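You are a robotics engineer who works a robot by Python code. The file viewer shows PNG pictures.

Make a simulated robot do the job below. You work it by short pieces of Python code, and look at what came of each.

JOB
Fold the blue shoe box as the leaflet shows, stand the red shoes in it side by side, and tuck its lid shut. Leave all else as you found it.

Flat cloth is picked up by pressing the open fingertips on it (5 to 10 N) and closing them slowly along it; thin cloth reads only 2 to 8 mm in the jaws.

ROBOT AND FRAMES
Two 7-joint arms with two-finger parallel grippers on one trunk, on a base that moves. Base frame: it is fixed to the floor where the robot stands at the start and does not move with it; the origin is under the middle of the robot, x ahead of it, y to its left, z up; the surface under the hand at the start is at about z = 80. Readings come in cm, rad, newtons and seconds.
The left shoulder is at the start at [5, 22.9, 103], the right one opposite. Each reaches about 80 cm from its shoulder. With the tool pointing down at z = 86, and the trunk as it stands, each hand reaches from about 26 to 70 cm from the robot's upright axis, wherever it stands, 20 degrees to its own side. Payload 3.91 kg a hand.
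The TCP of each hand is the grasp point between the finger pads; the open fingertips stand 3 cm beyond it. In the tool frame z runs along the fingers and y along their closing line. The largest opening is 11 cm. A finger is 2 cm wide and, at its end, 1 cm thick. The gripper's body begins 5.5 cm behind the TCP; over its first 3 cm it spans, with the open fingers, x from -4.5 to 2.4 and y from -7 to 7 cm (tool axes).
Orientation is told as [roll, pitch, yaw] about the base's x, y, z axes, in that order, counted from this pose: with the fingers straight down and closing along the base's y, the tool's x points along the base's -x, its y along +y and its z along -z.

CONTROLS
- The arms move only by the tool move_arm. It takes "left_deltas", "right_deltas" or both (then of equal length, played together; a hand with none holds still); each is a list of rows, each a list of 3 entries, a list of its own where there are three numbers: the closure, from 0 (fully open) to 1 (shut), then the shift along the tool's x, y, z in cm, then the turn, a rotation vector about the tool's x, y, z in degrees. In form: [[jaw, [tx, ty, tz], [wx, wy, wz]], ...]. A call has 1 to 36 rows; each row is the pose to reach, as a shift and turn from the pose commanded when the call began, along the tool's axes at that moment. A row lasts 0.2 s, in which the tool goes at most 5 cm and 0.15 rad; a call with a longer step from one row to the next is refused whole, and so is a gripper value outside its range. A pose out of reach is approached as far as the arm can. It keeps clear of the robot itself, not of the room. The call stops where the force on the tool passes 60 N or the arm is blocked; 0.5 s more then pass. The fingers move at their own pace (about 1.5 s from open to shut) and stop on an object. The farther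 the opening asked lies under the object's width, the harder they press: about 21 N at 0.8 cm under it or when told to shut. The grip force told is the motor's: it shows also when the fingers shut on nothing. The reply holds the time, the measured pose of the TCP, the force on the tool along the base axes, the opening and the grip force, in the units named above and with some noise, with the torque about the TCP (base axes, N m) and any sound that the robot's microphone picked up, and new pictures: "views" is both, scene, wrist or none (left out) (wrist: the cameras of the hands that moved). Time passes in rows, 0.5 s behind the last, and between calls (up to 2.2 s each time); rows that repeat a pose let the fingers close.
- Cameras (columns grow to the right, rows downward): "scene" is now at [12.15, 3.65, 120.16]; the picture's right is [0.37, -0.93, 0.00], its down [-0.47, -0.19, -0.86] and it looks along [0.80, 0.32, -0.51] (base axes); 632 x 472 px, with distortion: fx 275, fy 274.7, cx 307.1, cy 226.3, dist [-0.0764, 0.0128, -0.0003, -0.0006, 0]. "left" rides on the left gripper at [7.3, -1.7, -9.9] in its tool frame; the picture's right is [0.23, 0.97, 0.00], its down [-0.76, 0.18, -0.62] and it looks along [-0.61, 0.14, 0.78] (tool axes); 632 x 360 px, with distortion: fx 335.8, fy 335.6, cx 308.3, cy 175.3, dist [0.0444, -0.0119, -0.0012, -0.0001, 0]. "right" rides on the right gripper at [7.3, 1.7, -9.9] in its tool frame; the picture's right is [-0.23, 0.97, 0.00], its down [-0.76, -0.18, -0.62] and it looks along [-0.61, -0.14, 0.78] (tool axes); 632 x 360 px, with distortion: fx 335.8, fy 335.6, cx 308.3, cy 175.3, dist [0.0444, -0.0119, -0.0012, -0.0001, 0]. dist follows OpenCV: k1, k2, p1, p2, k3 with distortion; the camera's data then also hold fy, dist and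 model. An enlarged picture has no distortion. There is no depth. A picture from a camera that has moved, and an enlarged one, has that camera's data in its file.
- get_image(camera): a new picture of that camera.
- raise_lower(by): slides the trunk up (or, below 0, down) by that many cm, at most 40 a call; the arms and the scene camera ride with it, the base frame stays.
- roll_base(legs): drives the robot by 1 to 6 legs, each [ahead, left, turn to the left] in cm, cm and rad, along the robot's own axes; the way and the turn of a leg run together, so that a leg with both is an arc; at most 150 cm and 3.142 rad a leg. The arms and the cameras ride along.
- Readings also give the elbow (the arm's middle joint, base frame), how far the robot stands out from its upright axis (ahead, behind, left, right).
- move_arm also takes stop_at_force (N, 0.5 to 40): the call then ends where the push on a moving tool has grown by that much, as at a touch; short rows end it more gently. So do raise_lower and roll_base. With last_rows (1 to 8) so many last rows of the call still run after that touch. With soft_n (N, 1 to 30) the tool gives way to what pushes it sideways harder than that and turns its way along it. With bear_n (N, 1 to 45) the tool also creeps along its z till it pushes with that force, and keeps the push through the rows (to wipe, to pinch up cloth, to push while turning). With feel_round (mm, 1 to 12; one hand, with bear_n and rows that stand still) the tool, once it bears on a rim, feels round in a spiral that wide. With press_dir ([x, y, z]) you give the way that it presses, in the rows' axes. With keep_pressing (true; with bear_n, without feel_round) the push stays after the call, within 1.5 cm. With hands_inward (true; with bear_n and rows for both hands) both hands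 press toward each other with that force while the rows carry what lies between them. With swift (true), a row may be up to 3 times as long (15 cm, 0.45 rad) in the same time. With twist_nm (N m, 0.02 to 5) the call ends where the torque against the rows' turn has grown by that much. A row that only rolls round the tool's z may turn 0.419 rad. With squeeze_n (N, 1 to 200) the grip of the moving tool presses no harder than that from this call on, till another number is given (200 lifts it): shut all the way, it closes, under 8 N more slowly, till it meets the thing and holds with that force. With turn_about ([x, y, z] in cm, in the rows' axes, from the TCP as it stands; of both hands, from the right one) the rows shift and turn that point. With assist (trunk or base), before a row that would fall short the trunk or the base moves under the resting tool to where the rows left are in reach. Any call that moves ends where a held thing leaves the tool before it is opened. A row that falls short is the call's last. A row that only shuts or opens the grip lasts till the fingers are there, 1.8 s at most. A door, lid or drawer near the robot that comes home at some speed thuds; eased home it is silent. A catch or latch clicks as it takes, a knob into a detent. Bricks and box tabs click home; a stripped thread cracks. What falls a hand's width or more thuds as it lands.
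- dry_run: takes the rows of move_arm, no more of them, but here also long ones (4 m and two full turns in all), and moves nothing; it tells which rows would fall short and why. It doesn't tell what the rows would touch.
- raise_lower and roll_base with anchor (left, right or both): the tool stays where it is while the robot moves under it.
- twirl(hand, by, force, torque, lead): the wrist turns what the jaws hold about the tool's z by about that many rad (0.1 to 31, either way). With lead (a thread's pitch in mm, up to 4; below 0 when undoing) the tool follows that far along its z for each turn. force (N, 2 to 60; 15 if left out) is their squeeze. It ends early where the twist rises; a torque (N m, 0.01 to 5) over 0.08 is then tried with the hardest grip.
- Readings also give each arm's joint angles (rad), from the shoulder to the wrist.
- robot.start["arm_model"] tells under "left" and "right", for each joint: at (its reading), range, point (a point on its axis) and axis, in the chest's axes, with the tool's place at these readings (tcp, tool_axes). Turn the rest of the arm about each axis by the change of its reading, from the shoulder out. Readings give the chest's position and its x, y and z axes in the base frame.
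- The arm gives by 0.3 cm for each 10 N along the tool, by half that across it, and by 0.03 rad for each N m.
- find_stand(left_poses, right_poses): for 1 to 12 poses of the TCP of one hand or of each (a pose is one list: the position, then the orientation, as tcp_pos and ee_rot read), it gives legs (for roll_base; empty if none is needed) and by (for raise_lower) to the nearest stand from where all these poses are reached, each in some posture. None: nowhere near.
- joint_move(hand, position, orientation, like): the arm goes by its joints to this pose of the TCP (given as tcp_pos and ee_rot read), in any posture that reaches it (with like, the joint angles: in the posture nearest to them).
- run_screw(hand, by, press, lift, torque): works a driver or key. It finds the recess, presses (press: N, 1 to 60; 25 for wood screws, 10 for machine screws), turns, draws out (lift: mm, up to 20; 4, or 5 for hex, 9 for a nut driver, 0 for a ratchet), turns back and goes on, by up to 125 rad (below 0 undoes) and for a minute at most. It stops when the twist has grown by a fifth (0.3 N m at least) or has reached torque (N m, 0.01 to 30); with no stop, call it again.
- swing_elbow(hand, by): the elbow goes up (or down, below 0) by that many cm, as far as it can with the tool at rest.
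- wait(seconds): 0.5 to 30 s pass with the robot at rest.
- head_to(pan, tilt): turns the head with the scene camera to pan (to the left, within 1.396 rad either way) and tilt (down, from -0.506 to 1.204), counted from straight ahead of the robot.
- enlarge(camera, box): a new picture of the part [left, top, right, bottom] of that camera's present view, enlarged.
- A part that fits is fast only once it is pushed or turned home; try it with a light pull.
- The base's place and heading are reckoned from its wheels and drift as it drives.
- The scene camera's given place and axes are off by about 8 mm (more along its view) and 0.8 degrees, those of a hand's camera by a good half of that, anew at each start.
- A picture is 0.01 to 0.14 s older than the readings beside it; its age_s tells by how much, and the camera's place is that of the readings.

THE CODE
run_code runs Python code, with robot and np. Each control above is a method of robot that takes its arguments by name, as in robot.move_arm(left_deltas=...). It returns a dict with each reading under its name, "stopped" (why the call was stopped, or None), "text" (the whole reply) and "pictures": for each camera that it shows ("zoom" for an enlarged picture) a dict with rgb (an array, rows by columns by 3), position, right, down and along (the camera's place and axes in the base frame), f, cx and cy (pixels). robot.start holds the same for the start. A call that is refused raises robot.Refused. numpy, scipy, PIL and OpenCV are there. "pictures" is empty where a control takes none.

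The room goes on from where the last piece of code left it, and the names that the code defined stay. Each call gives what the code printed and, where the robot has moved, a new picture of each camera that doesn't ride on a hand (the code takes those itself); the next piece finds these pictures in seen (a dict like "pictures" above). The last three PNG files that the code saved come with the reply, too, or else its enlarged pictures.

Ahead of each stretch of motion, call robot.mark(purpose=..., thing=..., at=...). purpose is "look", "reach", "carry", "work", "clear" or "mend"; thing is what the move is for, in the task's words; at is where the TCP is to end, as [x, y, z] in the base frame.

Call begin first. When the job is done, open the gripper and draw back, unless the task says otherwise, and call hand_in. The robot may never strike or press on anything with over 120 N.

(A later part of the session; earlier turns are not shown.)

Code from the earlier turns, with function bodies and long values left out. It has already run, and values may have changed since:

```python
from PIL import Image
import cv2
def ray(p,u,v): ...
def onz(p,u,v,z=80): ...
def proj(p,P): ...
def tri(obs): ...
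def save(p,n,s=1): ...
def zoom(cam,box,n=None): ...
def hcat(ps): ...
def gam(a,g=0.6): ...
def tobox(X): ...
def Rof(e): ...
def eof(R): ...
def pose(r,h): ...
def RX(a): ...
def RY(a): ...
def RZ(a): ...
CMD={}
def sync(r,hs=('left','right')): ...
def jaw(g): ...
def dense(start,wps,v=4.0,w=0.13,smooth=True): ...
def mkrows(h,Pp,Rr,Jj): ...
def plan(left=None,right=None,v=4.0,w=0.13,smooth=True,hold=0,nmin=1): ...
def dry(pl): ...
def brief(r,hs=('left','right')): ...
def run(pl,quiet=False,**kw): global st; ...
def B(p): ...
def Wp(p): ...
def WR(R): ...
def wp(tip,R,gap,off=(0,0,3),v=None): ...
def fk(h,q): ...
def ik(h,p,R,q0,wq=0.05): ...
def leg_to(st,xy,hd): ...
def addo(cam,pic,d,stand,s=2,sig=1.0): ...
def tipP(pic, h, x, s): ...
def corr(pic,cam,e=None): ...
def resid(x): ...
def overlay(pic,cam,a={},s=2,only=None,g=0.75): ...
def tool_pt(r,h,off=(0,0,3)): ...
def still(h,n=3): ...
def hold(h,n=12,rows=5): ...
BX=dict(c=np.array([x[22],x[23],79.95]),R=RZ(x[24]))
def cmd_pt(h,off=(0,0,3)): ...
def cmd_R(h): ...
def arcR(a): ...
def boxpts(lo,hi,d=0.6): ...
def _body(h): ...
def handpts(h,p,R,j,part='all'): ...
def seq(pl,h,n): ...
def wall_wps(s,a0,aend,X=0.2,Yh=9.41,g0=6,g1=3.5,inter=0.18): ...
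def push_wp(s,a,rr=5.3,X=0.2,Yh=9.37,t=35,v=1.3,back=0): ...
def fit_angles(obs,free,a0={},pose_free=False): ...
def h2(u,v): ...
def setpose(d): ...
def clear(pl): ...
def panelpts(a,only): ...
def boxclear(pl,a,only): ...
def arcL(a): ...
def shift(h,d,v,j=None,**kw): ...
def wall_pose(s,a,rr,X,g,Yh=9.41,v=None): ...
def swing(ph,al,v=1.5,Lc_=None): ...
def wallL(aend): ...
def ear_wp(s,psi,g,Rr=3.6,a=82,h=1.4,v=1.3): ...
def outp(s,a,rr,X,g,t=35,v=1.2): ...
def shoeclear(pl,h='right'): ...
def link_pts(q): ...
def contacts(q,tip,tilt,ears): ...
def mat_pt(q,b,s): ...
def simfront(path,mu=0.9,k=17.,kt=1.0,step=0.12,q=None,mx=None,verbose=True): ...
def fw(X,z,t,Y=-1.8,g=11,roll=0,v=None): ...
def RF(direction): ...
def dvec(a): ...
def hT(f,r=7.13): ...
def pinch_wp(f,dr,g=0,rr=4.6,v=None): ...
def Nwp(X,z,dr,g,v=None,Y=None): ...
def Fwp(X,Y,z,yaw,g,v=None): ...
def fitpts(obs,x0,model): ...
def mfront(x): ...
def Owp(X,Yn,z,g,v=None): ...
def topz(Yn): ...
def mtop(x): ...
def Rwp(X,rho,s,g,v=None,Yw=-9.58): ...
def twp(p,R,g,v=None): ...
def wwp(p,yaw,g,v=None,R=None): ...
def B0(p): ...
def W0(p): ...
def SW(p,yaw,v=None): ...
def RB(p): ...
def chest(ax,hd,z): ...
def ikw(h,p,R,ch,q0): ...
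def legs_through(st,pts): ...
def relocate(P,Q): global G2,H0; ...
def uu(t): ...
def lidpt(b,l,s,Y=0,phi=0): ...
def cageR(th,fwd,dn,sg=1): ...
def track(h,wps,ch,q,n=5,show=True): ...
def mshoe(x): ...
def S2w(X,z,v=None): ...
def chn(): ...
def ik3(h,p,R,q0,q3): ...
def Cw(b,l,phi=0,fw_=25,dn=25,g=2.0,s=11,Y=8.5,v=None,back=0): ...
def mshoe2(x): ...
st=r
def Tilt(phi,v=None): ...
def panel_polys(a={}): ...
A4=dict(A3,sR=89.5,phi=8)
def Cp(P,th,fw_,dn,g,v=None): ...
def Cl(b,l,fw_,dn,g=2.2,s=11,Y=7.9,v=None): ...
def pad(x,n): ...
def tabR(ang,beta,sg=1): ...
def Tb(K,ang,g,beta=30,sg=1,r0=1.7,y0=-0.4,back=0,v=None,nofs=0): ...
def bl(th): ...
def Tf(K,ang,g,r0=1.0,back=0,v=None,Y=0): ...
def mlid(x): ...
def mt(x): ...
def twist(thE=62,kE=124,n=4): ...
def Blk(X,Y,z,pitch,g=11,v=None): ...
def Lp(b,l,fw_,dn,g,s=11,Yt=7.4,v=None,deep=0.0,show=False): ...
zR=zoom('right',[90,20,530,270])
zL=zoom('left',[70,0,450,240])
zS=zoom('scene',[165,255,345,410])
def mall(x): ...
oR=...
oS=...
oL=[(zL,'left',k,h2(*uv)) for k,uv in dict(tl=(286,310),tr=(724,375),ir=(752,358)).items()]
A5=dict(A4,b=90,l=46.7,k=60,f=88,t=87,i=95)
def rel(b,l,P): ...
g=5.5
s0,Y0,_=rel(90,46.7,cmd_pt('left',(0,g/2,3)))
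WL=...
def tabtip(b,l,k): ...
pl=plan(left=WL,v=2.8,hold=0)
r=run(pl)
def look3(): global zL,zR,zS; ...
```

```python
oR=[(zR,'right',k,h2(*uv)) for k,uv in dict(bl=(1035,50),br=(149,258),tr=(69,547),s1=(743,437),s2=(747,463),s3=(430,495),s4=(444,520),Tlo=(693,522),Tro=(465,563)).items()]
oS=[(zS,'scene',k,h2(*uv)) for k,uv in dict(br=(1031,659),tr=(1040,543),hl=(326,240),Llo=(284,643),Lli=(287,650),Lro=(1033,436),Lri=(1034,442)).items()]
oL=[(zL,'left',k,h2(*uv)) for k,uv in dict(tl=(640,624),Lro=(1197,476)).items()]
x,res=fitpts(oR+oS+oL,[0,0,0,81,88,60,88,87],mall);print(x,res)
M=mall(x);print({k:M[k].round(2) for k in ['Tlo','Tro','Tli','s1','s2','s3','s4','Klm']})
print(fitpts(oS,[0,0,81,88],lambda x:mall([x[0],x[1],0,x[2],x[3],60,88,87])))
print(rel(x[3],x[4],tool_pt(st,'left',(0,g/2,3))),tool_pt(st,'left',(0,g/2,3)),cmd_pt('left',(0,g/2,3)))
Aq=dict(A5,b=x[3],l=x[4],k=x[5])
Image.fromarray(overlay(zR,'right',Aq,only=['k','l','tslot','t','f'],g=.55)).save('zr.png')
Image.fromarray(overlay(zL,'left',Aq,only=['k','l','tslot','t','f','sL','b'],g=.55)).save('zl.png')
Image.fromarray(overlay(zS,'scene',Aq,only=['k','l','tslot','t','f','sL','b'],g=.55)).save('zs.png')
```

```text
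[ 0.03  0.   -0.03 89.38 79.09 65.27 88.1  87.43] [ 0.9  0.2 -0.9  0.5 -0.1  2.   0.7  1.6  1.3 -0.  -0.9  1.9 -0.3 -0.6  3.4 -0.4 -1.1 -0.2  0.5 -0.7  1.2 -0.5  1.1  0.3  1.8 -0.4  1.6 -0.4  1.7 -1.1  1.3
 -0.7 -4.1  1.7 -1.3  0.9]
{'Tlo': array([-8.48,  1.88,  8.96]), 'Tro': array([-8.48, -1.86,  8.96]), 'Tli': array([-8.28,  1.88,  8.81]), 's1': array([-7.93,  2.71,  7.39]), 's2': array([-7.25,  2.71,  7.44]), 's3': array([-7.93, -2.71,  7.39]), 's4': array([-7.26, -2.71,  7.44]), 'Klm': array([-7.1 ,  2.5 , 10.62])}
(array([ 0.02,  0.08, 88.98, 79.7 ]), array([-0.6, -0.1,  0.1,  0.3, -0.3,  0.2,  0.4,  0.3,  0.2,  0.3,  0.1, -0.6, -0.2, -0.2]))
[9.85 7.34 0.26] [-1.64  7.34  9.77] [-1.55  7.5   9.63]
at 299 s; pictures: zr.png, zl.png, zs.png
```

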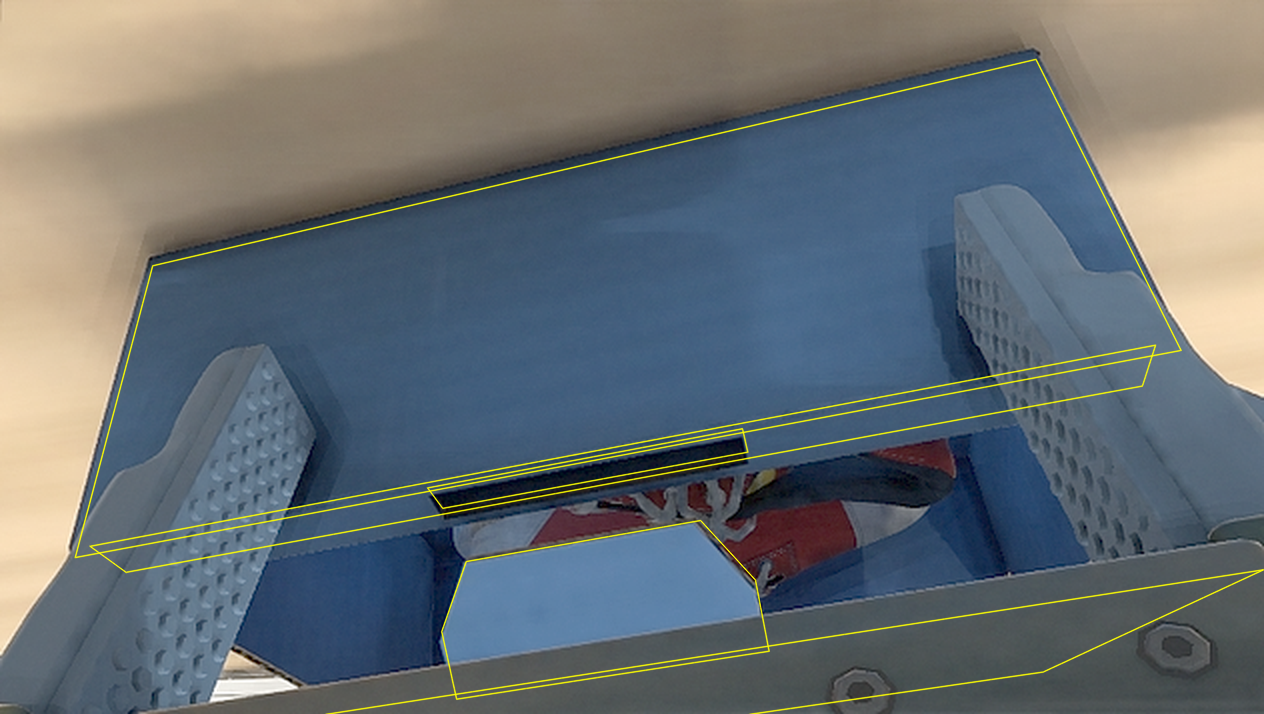

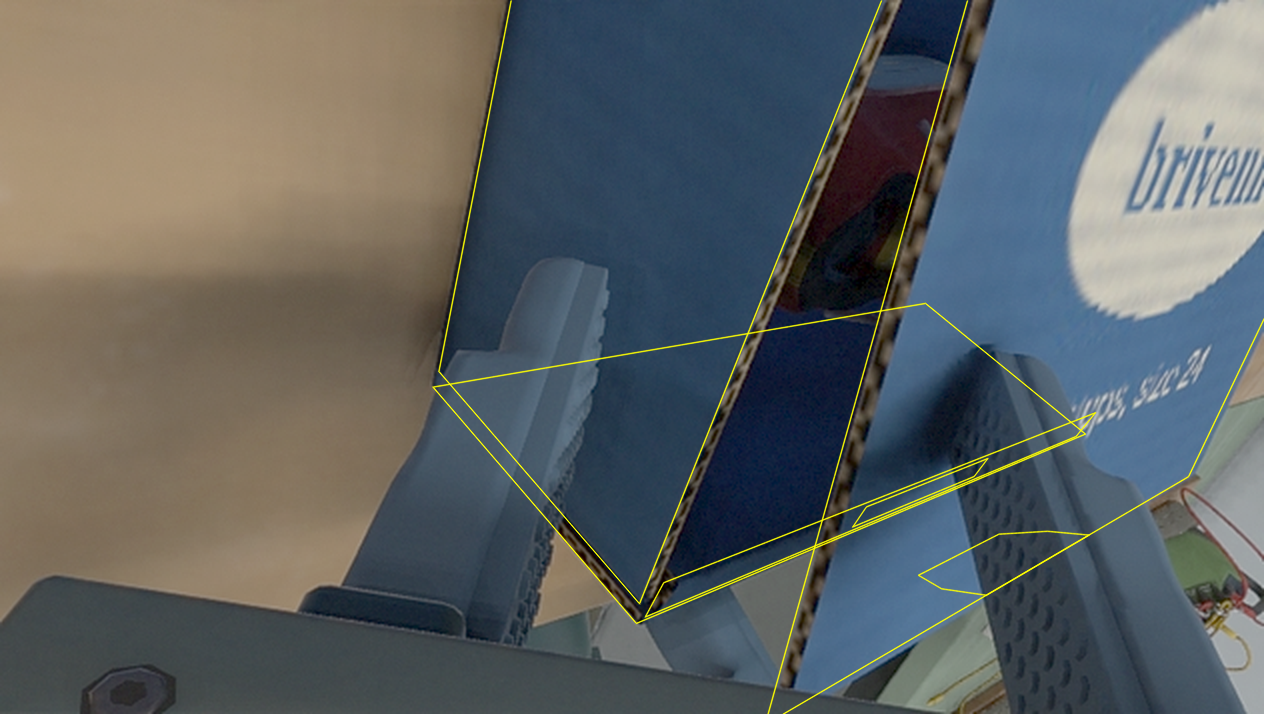

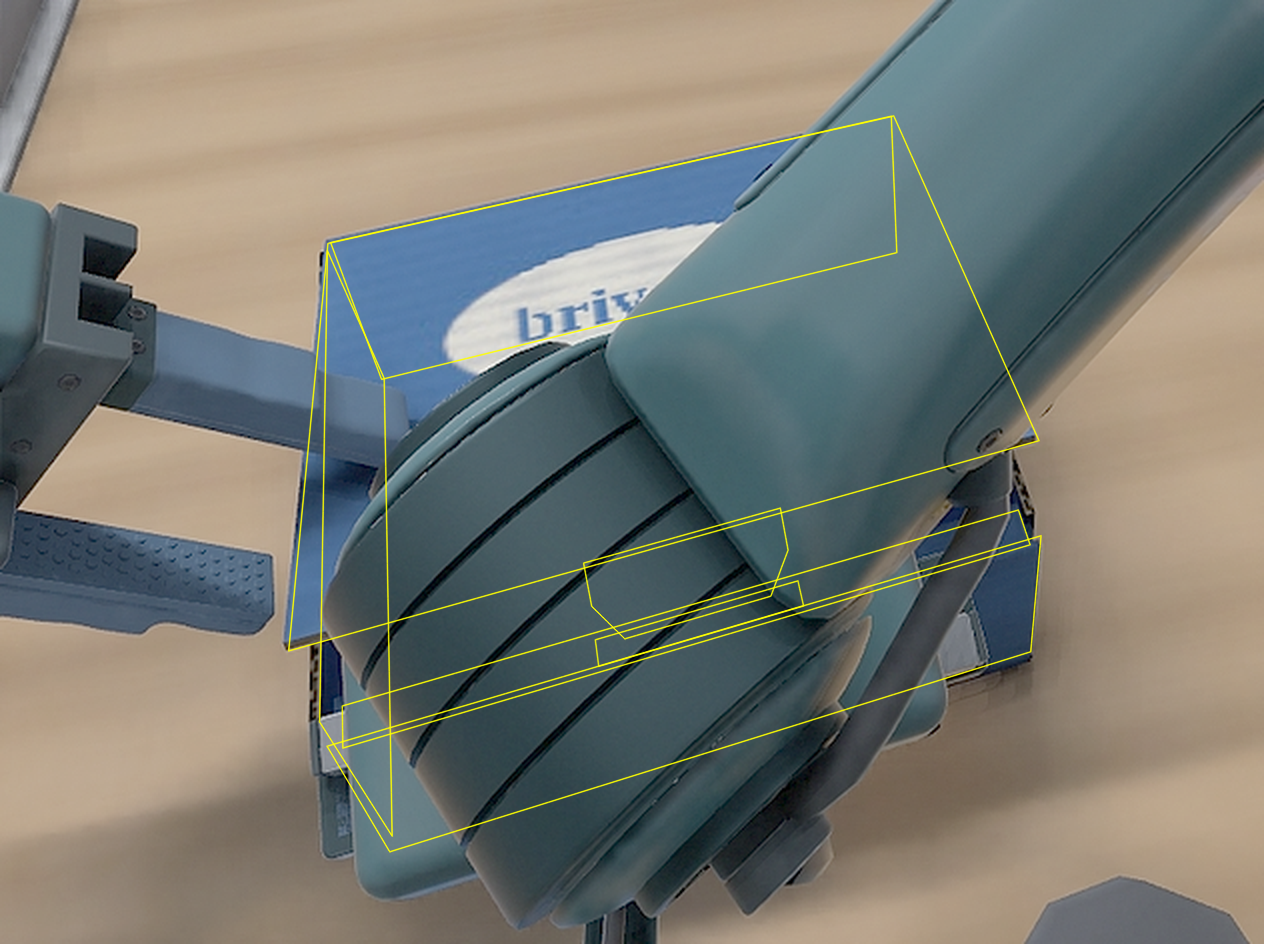

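```python
A5=dict(A5,b=89.3,l=79.2,k=65)
print('edge measured',tool_pt(st,'right',(-1,0,3)),'cmd',cmd_pt('right',(-1,0,3)))
print(cmd_R('right').round(3))
WRa=[Blk(-8.9,0.6,7.4,20,g=4.5,v=2.2),Blk(-9.05,0.1,8.8,20,g=2.0,v=2.0),Blk(-8.7,0,9.15,20,g=2.0,v=1.2),Blk(-7.68,0,9.15,20,g=2.0,v=1.2)]
pl=plan(right=WRa,v=2,hold=1);clear(pl);dry(pl)
for p_,R_,j in zip(*pl['right'][2]): print(B(p_+R_@[-1,0,3]),round(11*(1-j),1))
boxclear(pl,A5,['l']);boxclear(pl,A5,['k']);boxclear(pl,A5,['f','t'])
```

```text
edge measured [-8.35  1.02  5.95] cmd [-8.25  1.05  6.  ]
[[-0.94  0.02  0.34]
 [ 0.01  1.   -0.01]
 [-0.34 -0.   -0.94]]
hand-hand [6.7 6.9 7.1 7.4 7.7 8.  8.  7.2] 
lowest L,R [4.98 5.4 ] left to neighbour 4.1
9 rows: every row is in reach
[-8.41  1.02  6.08] 9.6
[-8.56  0.95  6.31] 8.3
[-8.69  0.84  6.64] 6.9
[-8.81  0.71  7.04] 5.6
[-8.92  0.57  7.5 ] 4.2
[-9.03  0.3   8.25] 2.9
[-8.8   0.01  9.12] 2.0
[-7.68  0.    9.15] 2.0
right to ['l'] [2.6 2.7 2.7 2.7 2.7 2.5 2.  1. ]
right to ['k'] [2.2 1.7 1.3 1.1 1.  0.9 0.5 0. ]
right to ['f', 't'] [0.4 0.5 0.7 0.7 0.9 1.4 2.  1.6]
at 299 s; pictures: scene
```

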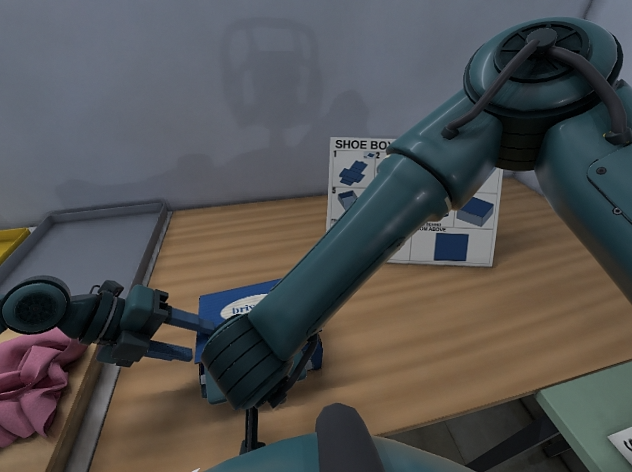

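```python
WRa=[Blk(-8.9,0.6,7.4,20,g=4.0,v=.55),Blk(-9.05,0.1,8.8,20,g=2.0,v=.55),Blk(-8.7,0,9.15,20,g=2.0,v=.3),Blk(-7.65,0,9.15,20,g=2.0,v=.25)]
pl=plan(right=WRa,v=.5,hold=2)
for p_,R_,j in zip(*pl['right'][2]): print(B(p_+R_@[-1,0,3]),round(11*(1-j),1))
robot.mark(purpose='work',thing='tuck tab of the lid: push it upright over its slot',at=[float(v) for v in WRa[-1][0]])
r=run(pl);brief(r,('left',))
look3()
```

```text
[-8.42  1.    6.17] 9.6
[-8.57  0.93  6.4 ] 8.2
[-8.69  0.83  6.69] 6.9
[-8.8   0.72  7.02] 5.5
[-8.89  0.61  7.37] 4.1
[-8.97  0.44  7.85] 3.3
[-9.03  0.24  8.42] 2.6
[-9.05  0.09  8.83] 2.0
[-8.86  0.02  9.08] 2.0
[-8.62 -0.01  9.15] 2.0
[-8.4  -0.02  9.15] 2.0
[-8.16 -0.03  9.15] 2.0
[-7.91 -0.02  9.15] 2.0
[-7.65  0.    9.15] 2.0
right: box [-9.76 -0.17 11.61] rot [ -0.23 -19.82   0.34] F [-1.27  0.57  0.6 ] gap 1.97 grip 0.1 q [ 2.04 -0.11 -2.01  2.08 -1.74  1.03 -1.22]
t 302.7 stopped: None ["right joints allow a turn about the tool's z of: [4.712, -1.745]", 'stops so far: 1']
left: box [-1.99 11.39 10.  ] rot [  44.92   -5.33 -174.65] F [-0.12  0.19  0.9 ] gap 5.54 grip 0.7 q [ 0.91  1.47 -1.28  2.28  1.79 -0.66 -2.17]
t 302.7 stopped: None ["right joints allow a turn about the tool's z of: [4.712, -1.745]", 'stops so far: 1']
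at 303 s; pictures: scene, zr.png, zl.png, zs.png
```

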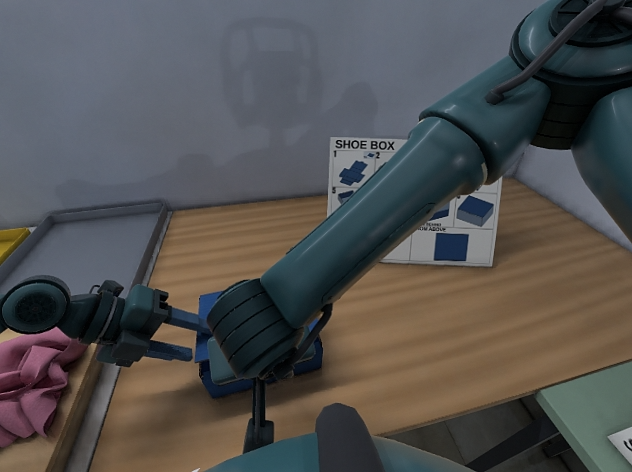

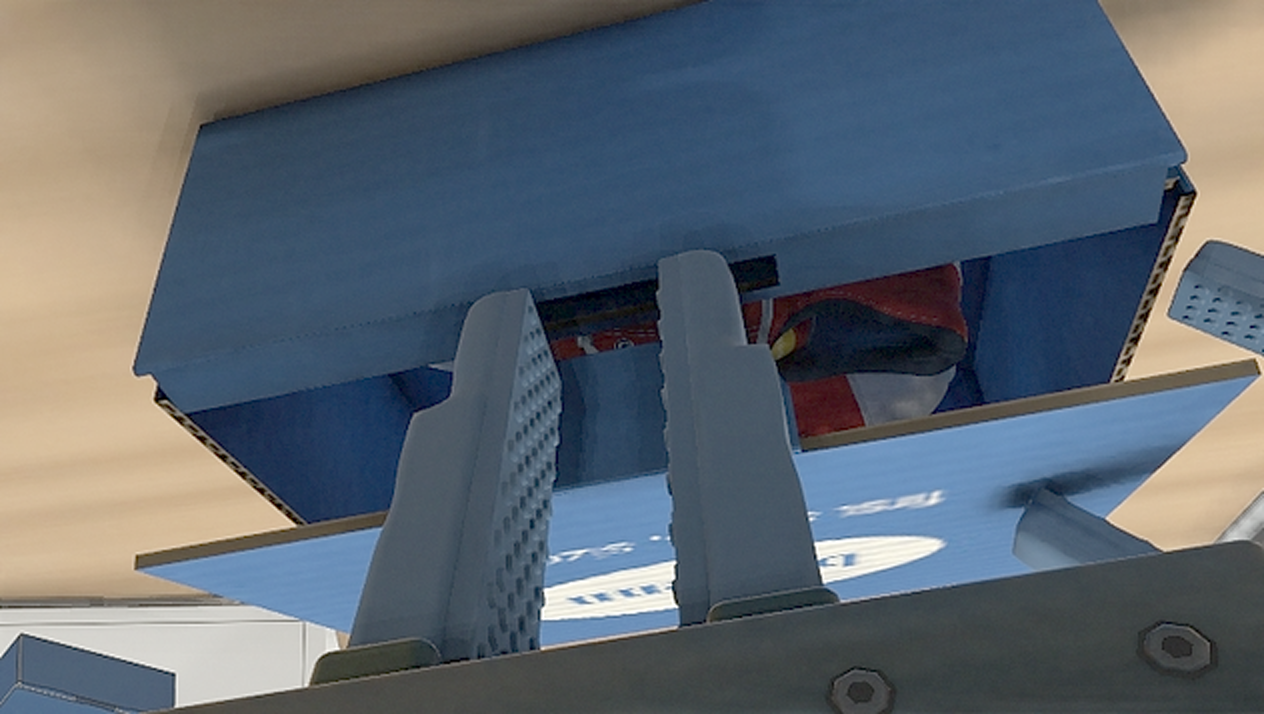

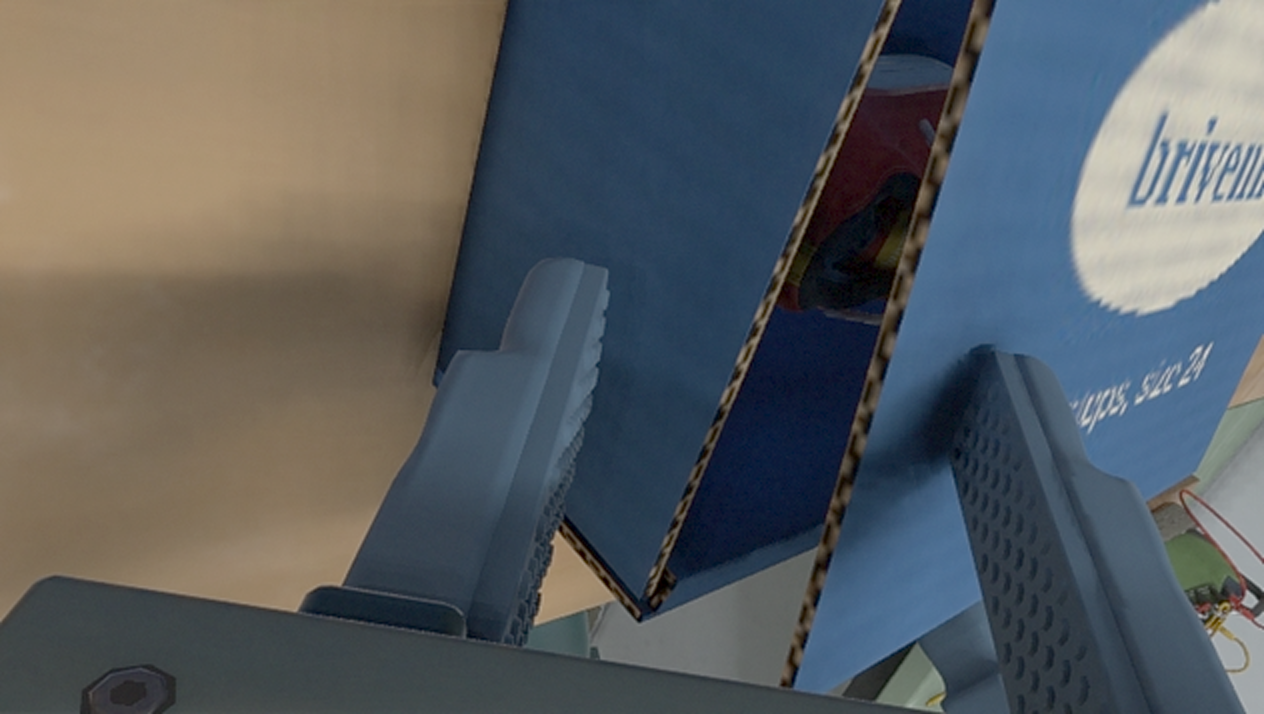

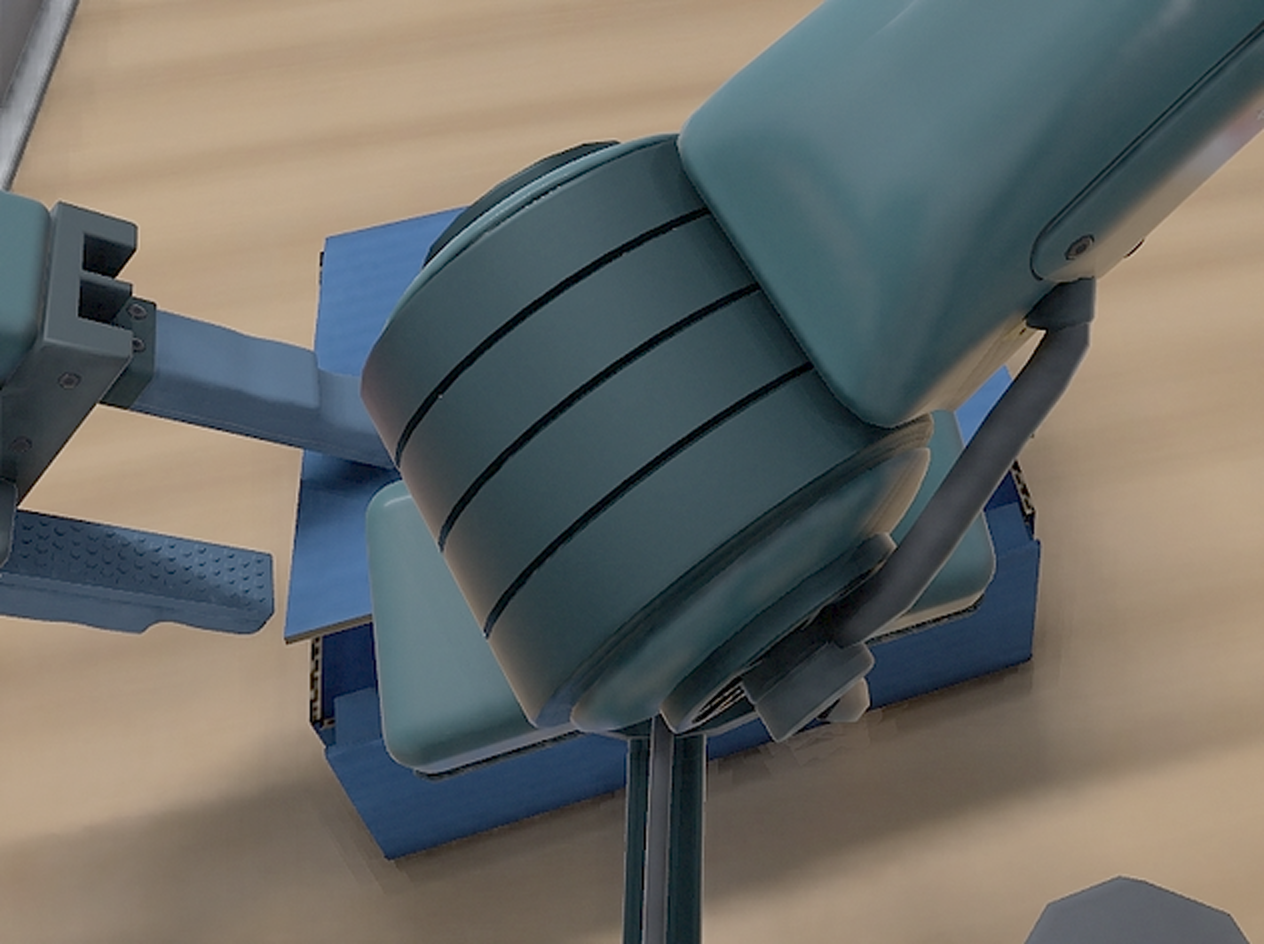

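```python
oR=[(zR,'right',k,h2(*uv)) for k,uv in dict(br=(202,125),tr=(133,374),tl=(1187,162),s1=(775,254),s2=(778,285),Llo=(1260,373),Lli=(1256,359),Lro=(135,570),Lri=(136,555),Klo=(802,452),ir=(190,413),il=(1158,221)).items()]
oS=[(zS,'scene',k,h2(*uv)) for k,uv in dict(br=(1031,659),bl=(388,859),tl=(325,750),tr=(1040,543),hl=(326,238),Llo=(285,638),Lli=(288,645),Lro=(1033,434)).items()]
x,res=fitpts(oR+oS,[0,0,0,89,79,88,87],lambda x:mall([*x[:5],85,x[5],x[6]]));print(x,res)
z2=zoom('right',[255,95,385,200]);Image.fromarray(cv2.resize(gam(z2['rgb'],0.5),None,fx=2,fy=2,interpolation=cv2.INTER_CUBIC)).save('z2.png')
q=corr(zR,'right')
for k in (70,80,85,90,95,100):
    M=mall([*x[:5],k,x[5],x[6]]);T=(M['Tlo']+M['Tro'])/2
    print(k,T.round(2),((M['Tli']+M['Tri'])/2).round(2),(proj(q,Wp(T))[0]+.5)*2-.5)
print({k:M[k].round(2) for k in ['s1','s2','Klo','tl']})
print('edge',tool_pt(st,'right',(-1,0,3)),cmd_pt('right',(-1,0,3)))
```

```text
[ 0.04  0.02 -0.04 88.32 80.33 88.48 87.7 ] [-1.7  0.4  0.5  0.2  1.8 -1.5  2.2  2.8  2.3  0.9  1.1 -0.1  0.3 -0.4 -0.  -0.8 -0.1 -0.1  0.8  0.2 -2.7 -1.  -1.5 -0.3  0.2 -0.7  0.4 -0.3  0.5  0.6  0.6
 -1.4  0.9 -0.4  1.3 -0.   1.1 -0.1  0.5 -1.7]
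70 [-8.2   0.03  8.79] [-7.99  0.03  8.66] [628.36 343.21]
80 [-7.87  0.03  8.61] [-7.64  0.03  8.52] [631.5  345.85]
85 [-7.7   0.03  8.54] [-7.46  0.03  8.47] [633.24 348.53]
90 [-7.52  0.03  8.48] [-7.27  0.03  8.43] [635.09 352.04]
95 [-7.33  0.03  8.44] [-7.08  0.03  8.41] [637.02 356.35]
100 [-7.15  0.03  8.42] [-6.9   0.03  8.41] [639.02 361.4 ]
{'s1': array([-7.88,  2.74,  7.39]), 's2': array([-7.2 ,  2.74,  7.43]), 'Klo': array([-6.94,  2.53, 10.7 ]), 'tl': array([-8.14,  9.43,  7.25])}
edge [-7.8  -0.17  9.13] [-7.65  0.    9.15]
at 303 s; pictures: z2.png
```

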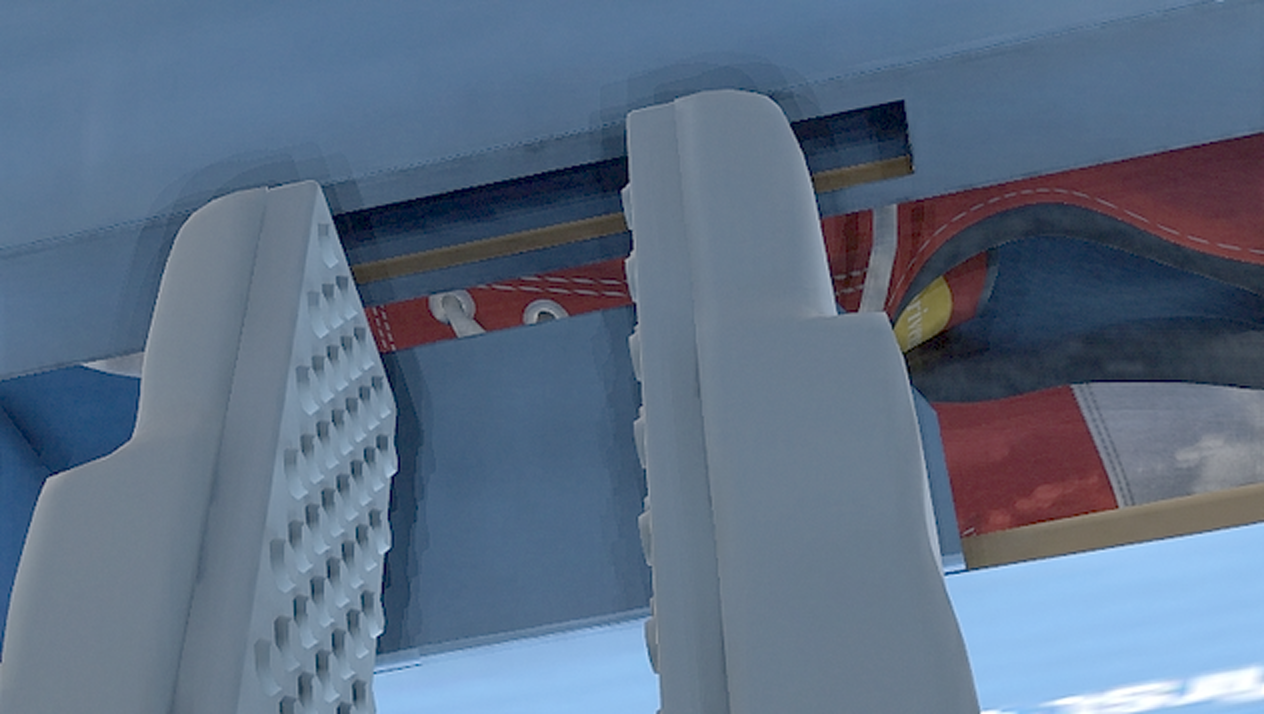

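```python
def both(dl,dr,n,hold=0,jr=None):
    a=shift('left',dl,5,nmin=n,hold=hold);b_=shift('right',dr,5,j=jr,nmin=n,hold=hold)
    return {**a,**b_}
pl=both((-0.11,0,-0.67),(0.17,0.05,-1.1),6,hold=1)
robot.mark(purpose='work',thing='tuck tab of the lid: lower it to its slot',at=[float(v) for v in pl['right'][1][0]])
r=run(pl,stop_at_force=5)
zR=zoom('right',[90,20,530,270]);Image.fromarray(cv2.resize(gam(zR['rgb'],0.55),None,fx=2,fy=2,interpolation=cv2.INTER_CUBIC)).save('zr.png')
z2=zoom('right',[255,95,385,200]);Image.fromarray(cv2.resize(gam(z2['rgb'],0.5),None,fx=2,fy=2,interpolation=cv2.INTER_CUBIC)).save('z2.png')
print('edge',tool_pt(st,'right',(-1,0,3)),cmd_pt('right',(-1,0,3)))
```

```text
left: box [-2.05 11.34  9.23] rot [  44.92   -5.33 -174.65] F [0.04 0.61 1.1 ] gap 5.54 grip 0.5 q [ 0.89  1.46 -1.29  2.27  1.77 -0.64 -2.18]
right: box [-9.68  0.   10.42] rot [ -0.23 -19.94   0.34] F [-0.5  -0.05 -0.5 ] gap 1.97 grip 0.1 q [ 2.02 -0.13 -2.04  2.07 -1.78  1.02 -1.2 ]
t 304.4 stopped: None ["left joints allow a turn about the tool's z of: [0.698, -5.061]", "right joints allow a turn about the tool's z of: [4.712, -1.745]", 'stops so far: 1']
edge [-7.72  0.    7.94] [-7.48  0.05  8.05]
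at 304 s; pictures: scene, zr.png, z2.png
```

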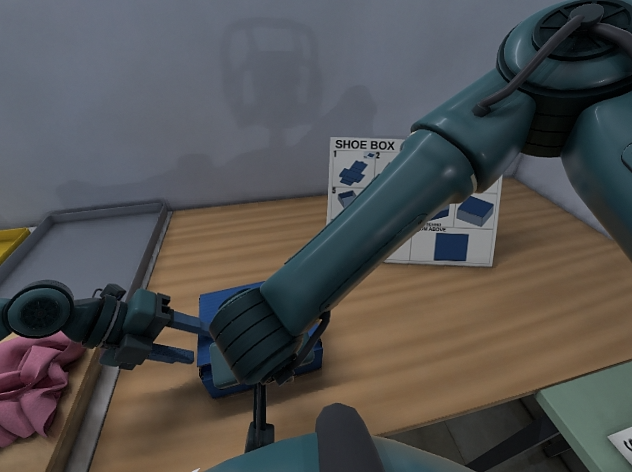

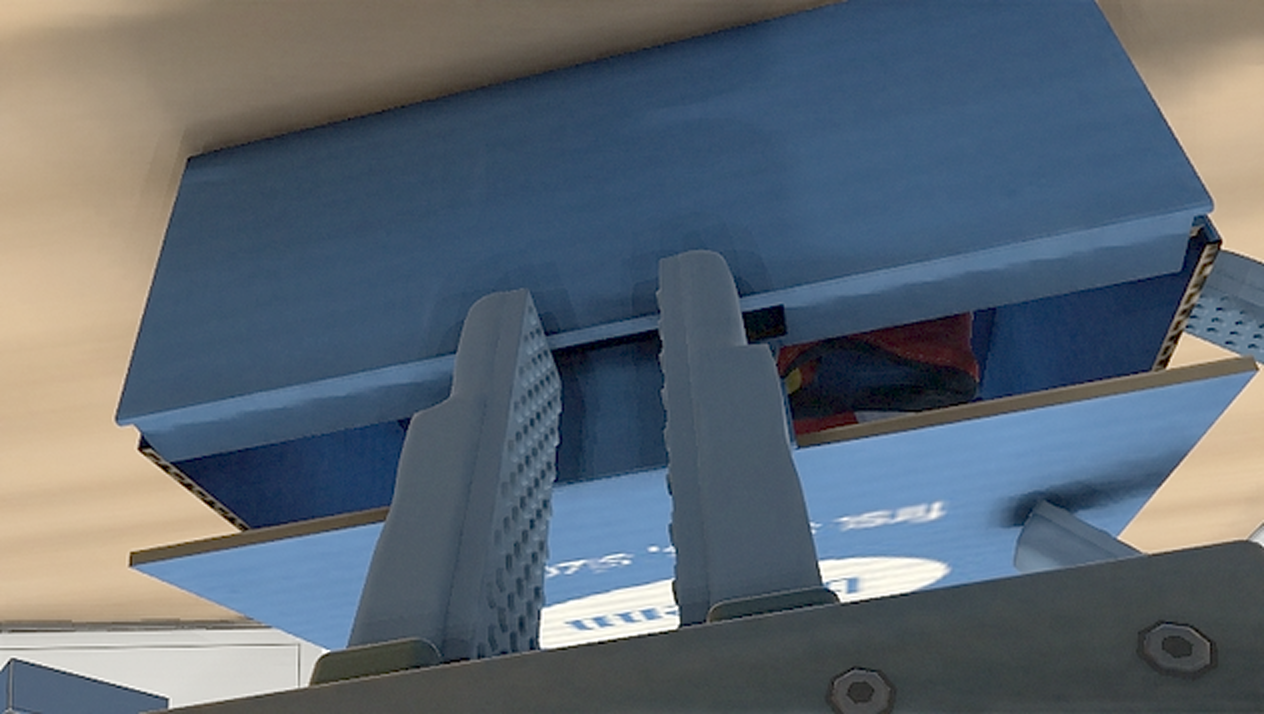

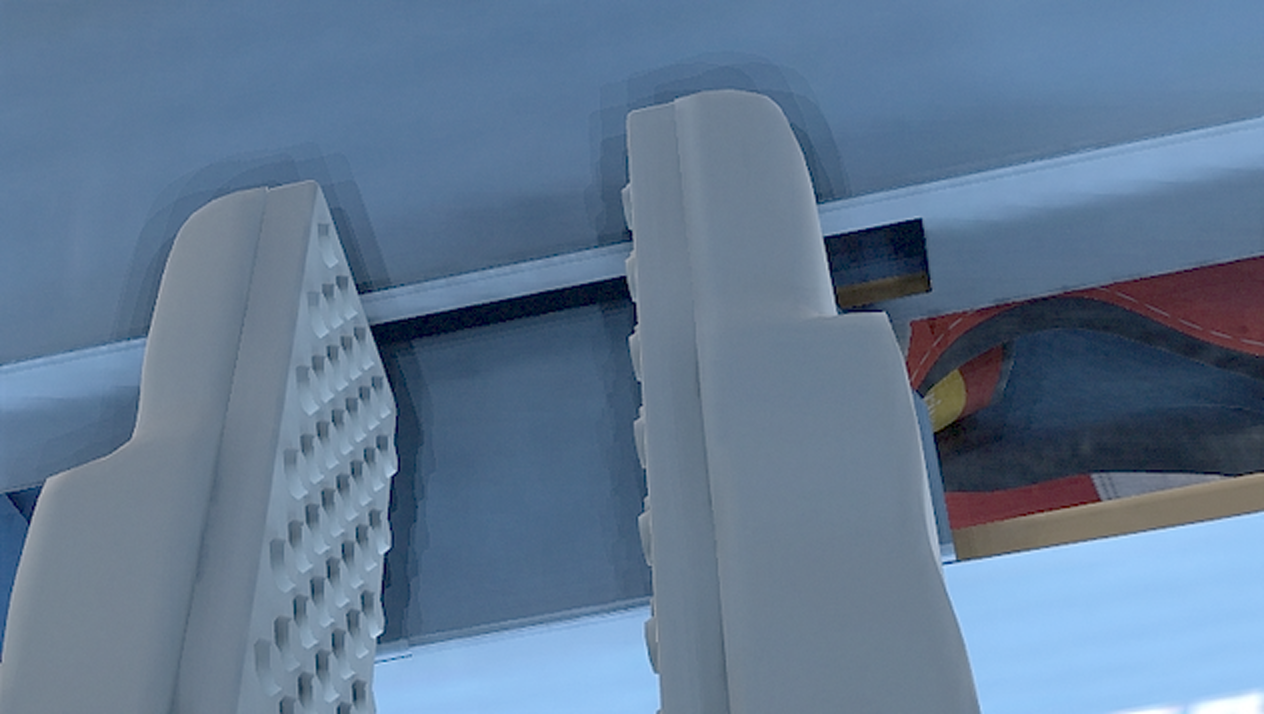

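```python
oR=[(zR,'right',k,h2(*uv)) for k,uv in dict(br=(189,157),tr=(116,422),tl=(1214,209),s1=(784,304),s2=(787,335),Llo=(1257,371),Lli=(1253,357),Lro=(130,566),Lri=(131,551),Klo=(797,447),ir=(172,462),il=(1181,270)).items()]
x,res=fitpts(oR,[0,0,0,89,84,88,87],lambda x:mall([*x[:5],85,x[5],x[6]]));print(x,res)
q=corr(z2,'right')
for k in (70,75,80,85,90,95,100):
    M=mall([*x[:5],k,x[5],x[6]]);T=(M['Tlo']+M['Tro'])/2
    u,v=(proj(q,Wp(T))[0]+.5)*2-.5
    print(k,T.round(2),((M['Tli']+M['Tri'])/2).round(2),round(u),round(v),'seen',round(338+(u-420)*(302-338)/(615-420)))
S=(M['s1']+M['s3'])/2;u,v=(proj(q,Wp(S))[0]+.5)*2-.5;print('slot front',S.round(2),round(u),round(v),'seen',round(325+(u-372)*(277-325)/(625-372)))
print({k:M[k].round(2) for k in ['s1','s2','Klo','tl']})
```

```text
[ 0.13  0.07  0.02 86.95 86.12 88.09 85.81] [-1.3  1.1 -0.3  0.6  1.  -1.   1.2  2.3  1.4  0.7  0.4 -0.8 -0.7 -0.8 -0.1 -0.2  0.2  0.7  1.1  1.1 -2.  -0.7 -1.3 -0.1]
70 [-7.99  0.07  7.52] [-7.76  0.07  7.41] 548 304 seen 314
75 [-7.82  0.07  7.44] [-7.59  0.07  7.34] 552 308 seen 314
80 [-7.64  0.07  7.36] [-7.41  0.07  7.29] 556 314 seen 313
85 [-7.46  0.07  7.31] [-7.22  0.07  7.25] 560 323 seen 312
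90 [-7.28  0.07  7.26] [-7.03  0.07  7.23] 565 333 seen 311
95 [-7.09  0.07  7.24] [-6.84  0.07  7.23] 570 344 seen 310
100 [-6.9   0.07  7.23] [-6.66  0.07  7.24] 575 358 seen 309
slot front [-7.85  0.07  7.39] 550 301 seen 291
{'s1': array([-7.85,  2.78,  7.39]), 's2': array([-7.17,  2.78,  7.46]), 'Klo': array([-6.88,  2.57,  9.52]), 'tl': array([-8.11,  9.47,  7.25])}
at 304 s; pictures: none, as the robot has not moved
```

```python
def rows_from(h,ds,js=None):
    Pp=np.array([CMD[h][0]+BX['R']@np.array(d,float) for d in ds]);Rr=np.array([CMD[h][1]]*len(ds));Jj=np.array(js if js is not None else [CMD[h][2]]*len(ds))
    return (mkrows(h,Pp,Rr,Jj),[Pp[-1],Rr[-1],float(Jj[-1])],(Pp,Rr,Jj))
print(tool_pt(st,'left',(0,g/2,3)),cmd_pt('left',(0,g/2,3)))
zl=[.12,.25,.38,.5,.62,.74,.86,.97,1.08,1.18,1.27,1.35,1.35]
dl=[(-0.2*z,0,-z) for z in zl]
fr=[0,0,0,0,.08,.25,.45,.65,.82,.95,1,1,1]
dr=[(-1.8*f,0,1.2*f*f) for f in fr]
pl={'left':rows_from('left',dl),'right':rows_from('right',dr)}
robot.mark(purpose='work',thing='lid of the blue shoe box: press its tab into the slot',at=[float(v) for v in pl['left'][1][0]])
r=run(pl,stop_at_force=7)
look3()
print(tool_pt(st,'left',(0,g/2,3)))
```

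```text
[-1.69  7.29  9.05] [-1.66  7.5   8.96]
left: box [-2.16 11.34  8.52] rot [  45.21   -5.04 -174.59] F [-0.07 -0.31  1.4 ] gap 5.57 grip 1.0 q [ 0.87  1.46 -1.3   2.26  1.76 -0.61 -2.19]
right: box [-10.94  -0.01  11.24] rot [ -0.11 -19.88   0.51] F [-0.57  0.64  0.3 ] gap 1.97 grip 0.1 q [ 2.04 -0.12 -2.01  2.11 -1.77  1.04 -1.17]
t 307.1 stopped: stopped in row 11 (left hand): the force on the tool changed by as much as was asked; the commanded pose now lies on the row's line, as far along as the tool got ["left joints allow a turn about the tool's z of: [0.698, -5.061]", "right joints allow a turn about the tool's z of: [4.538, -1.745]", 'stops so far: 1', "stopped in row 11 (left hand): the force on the tool changed by as much as was asked; the commanded pose now lies on the row's line, as far along as the tool got"]
[-1.79  7.29  8.36]
at 307 s; pictures: scene, zr.png, zl.png, zs.png
```

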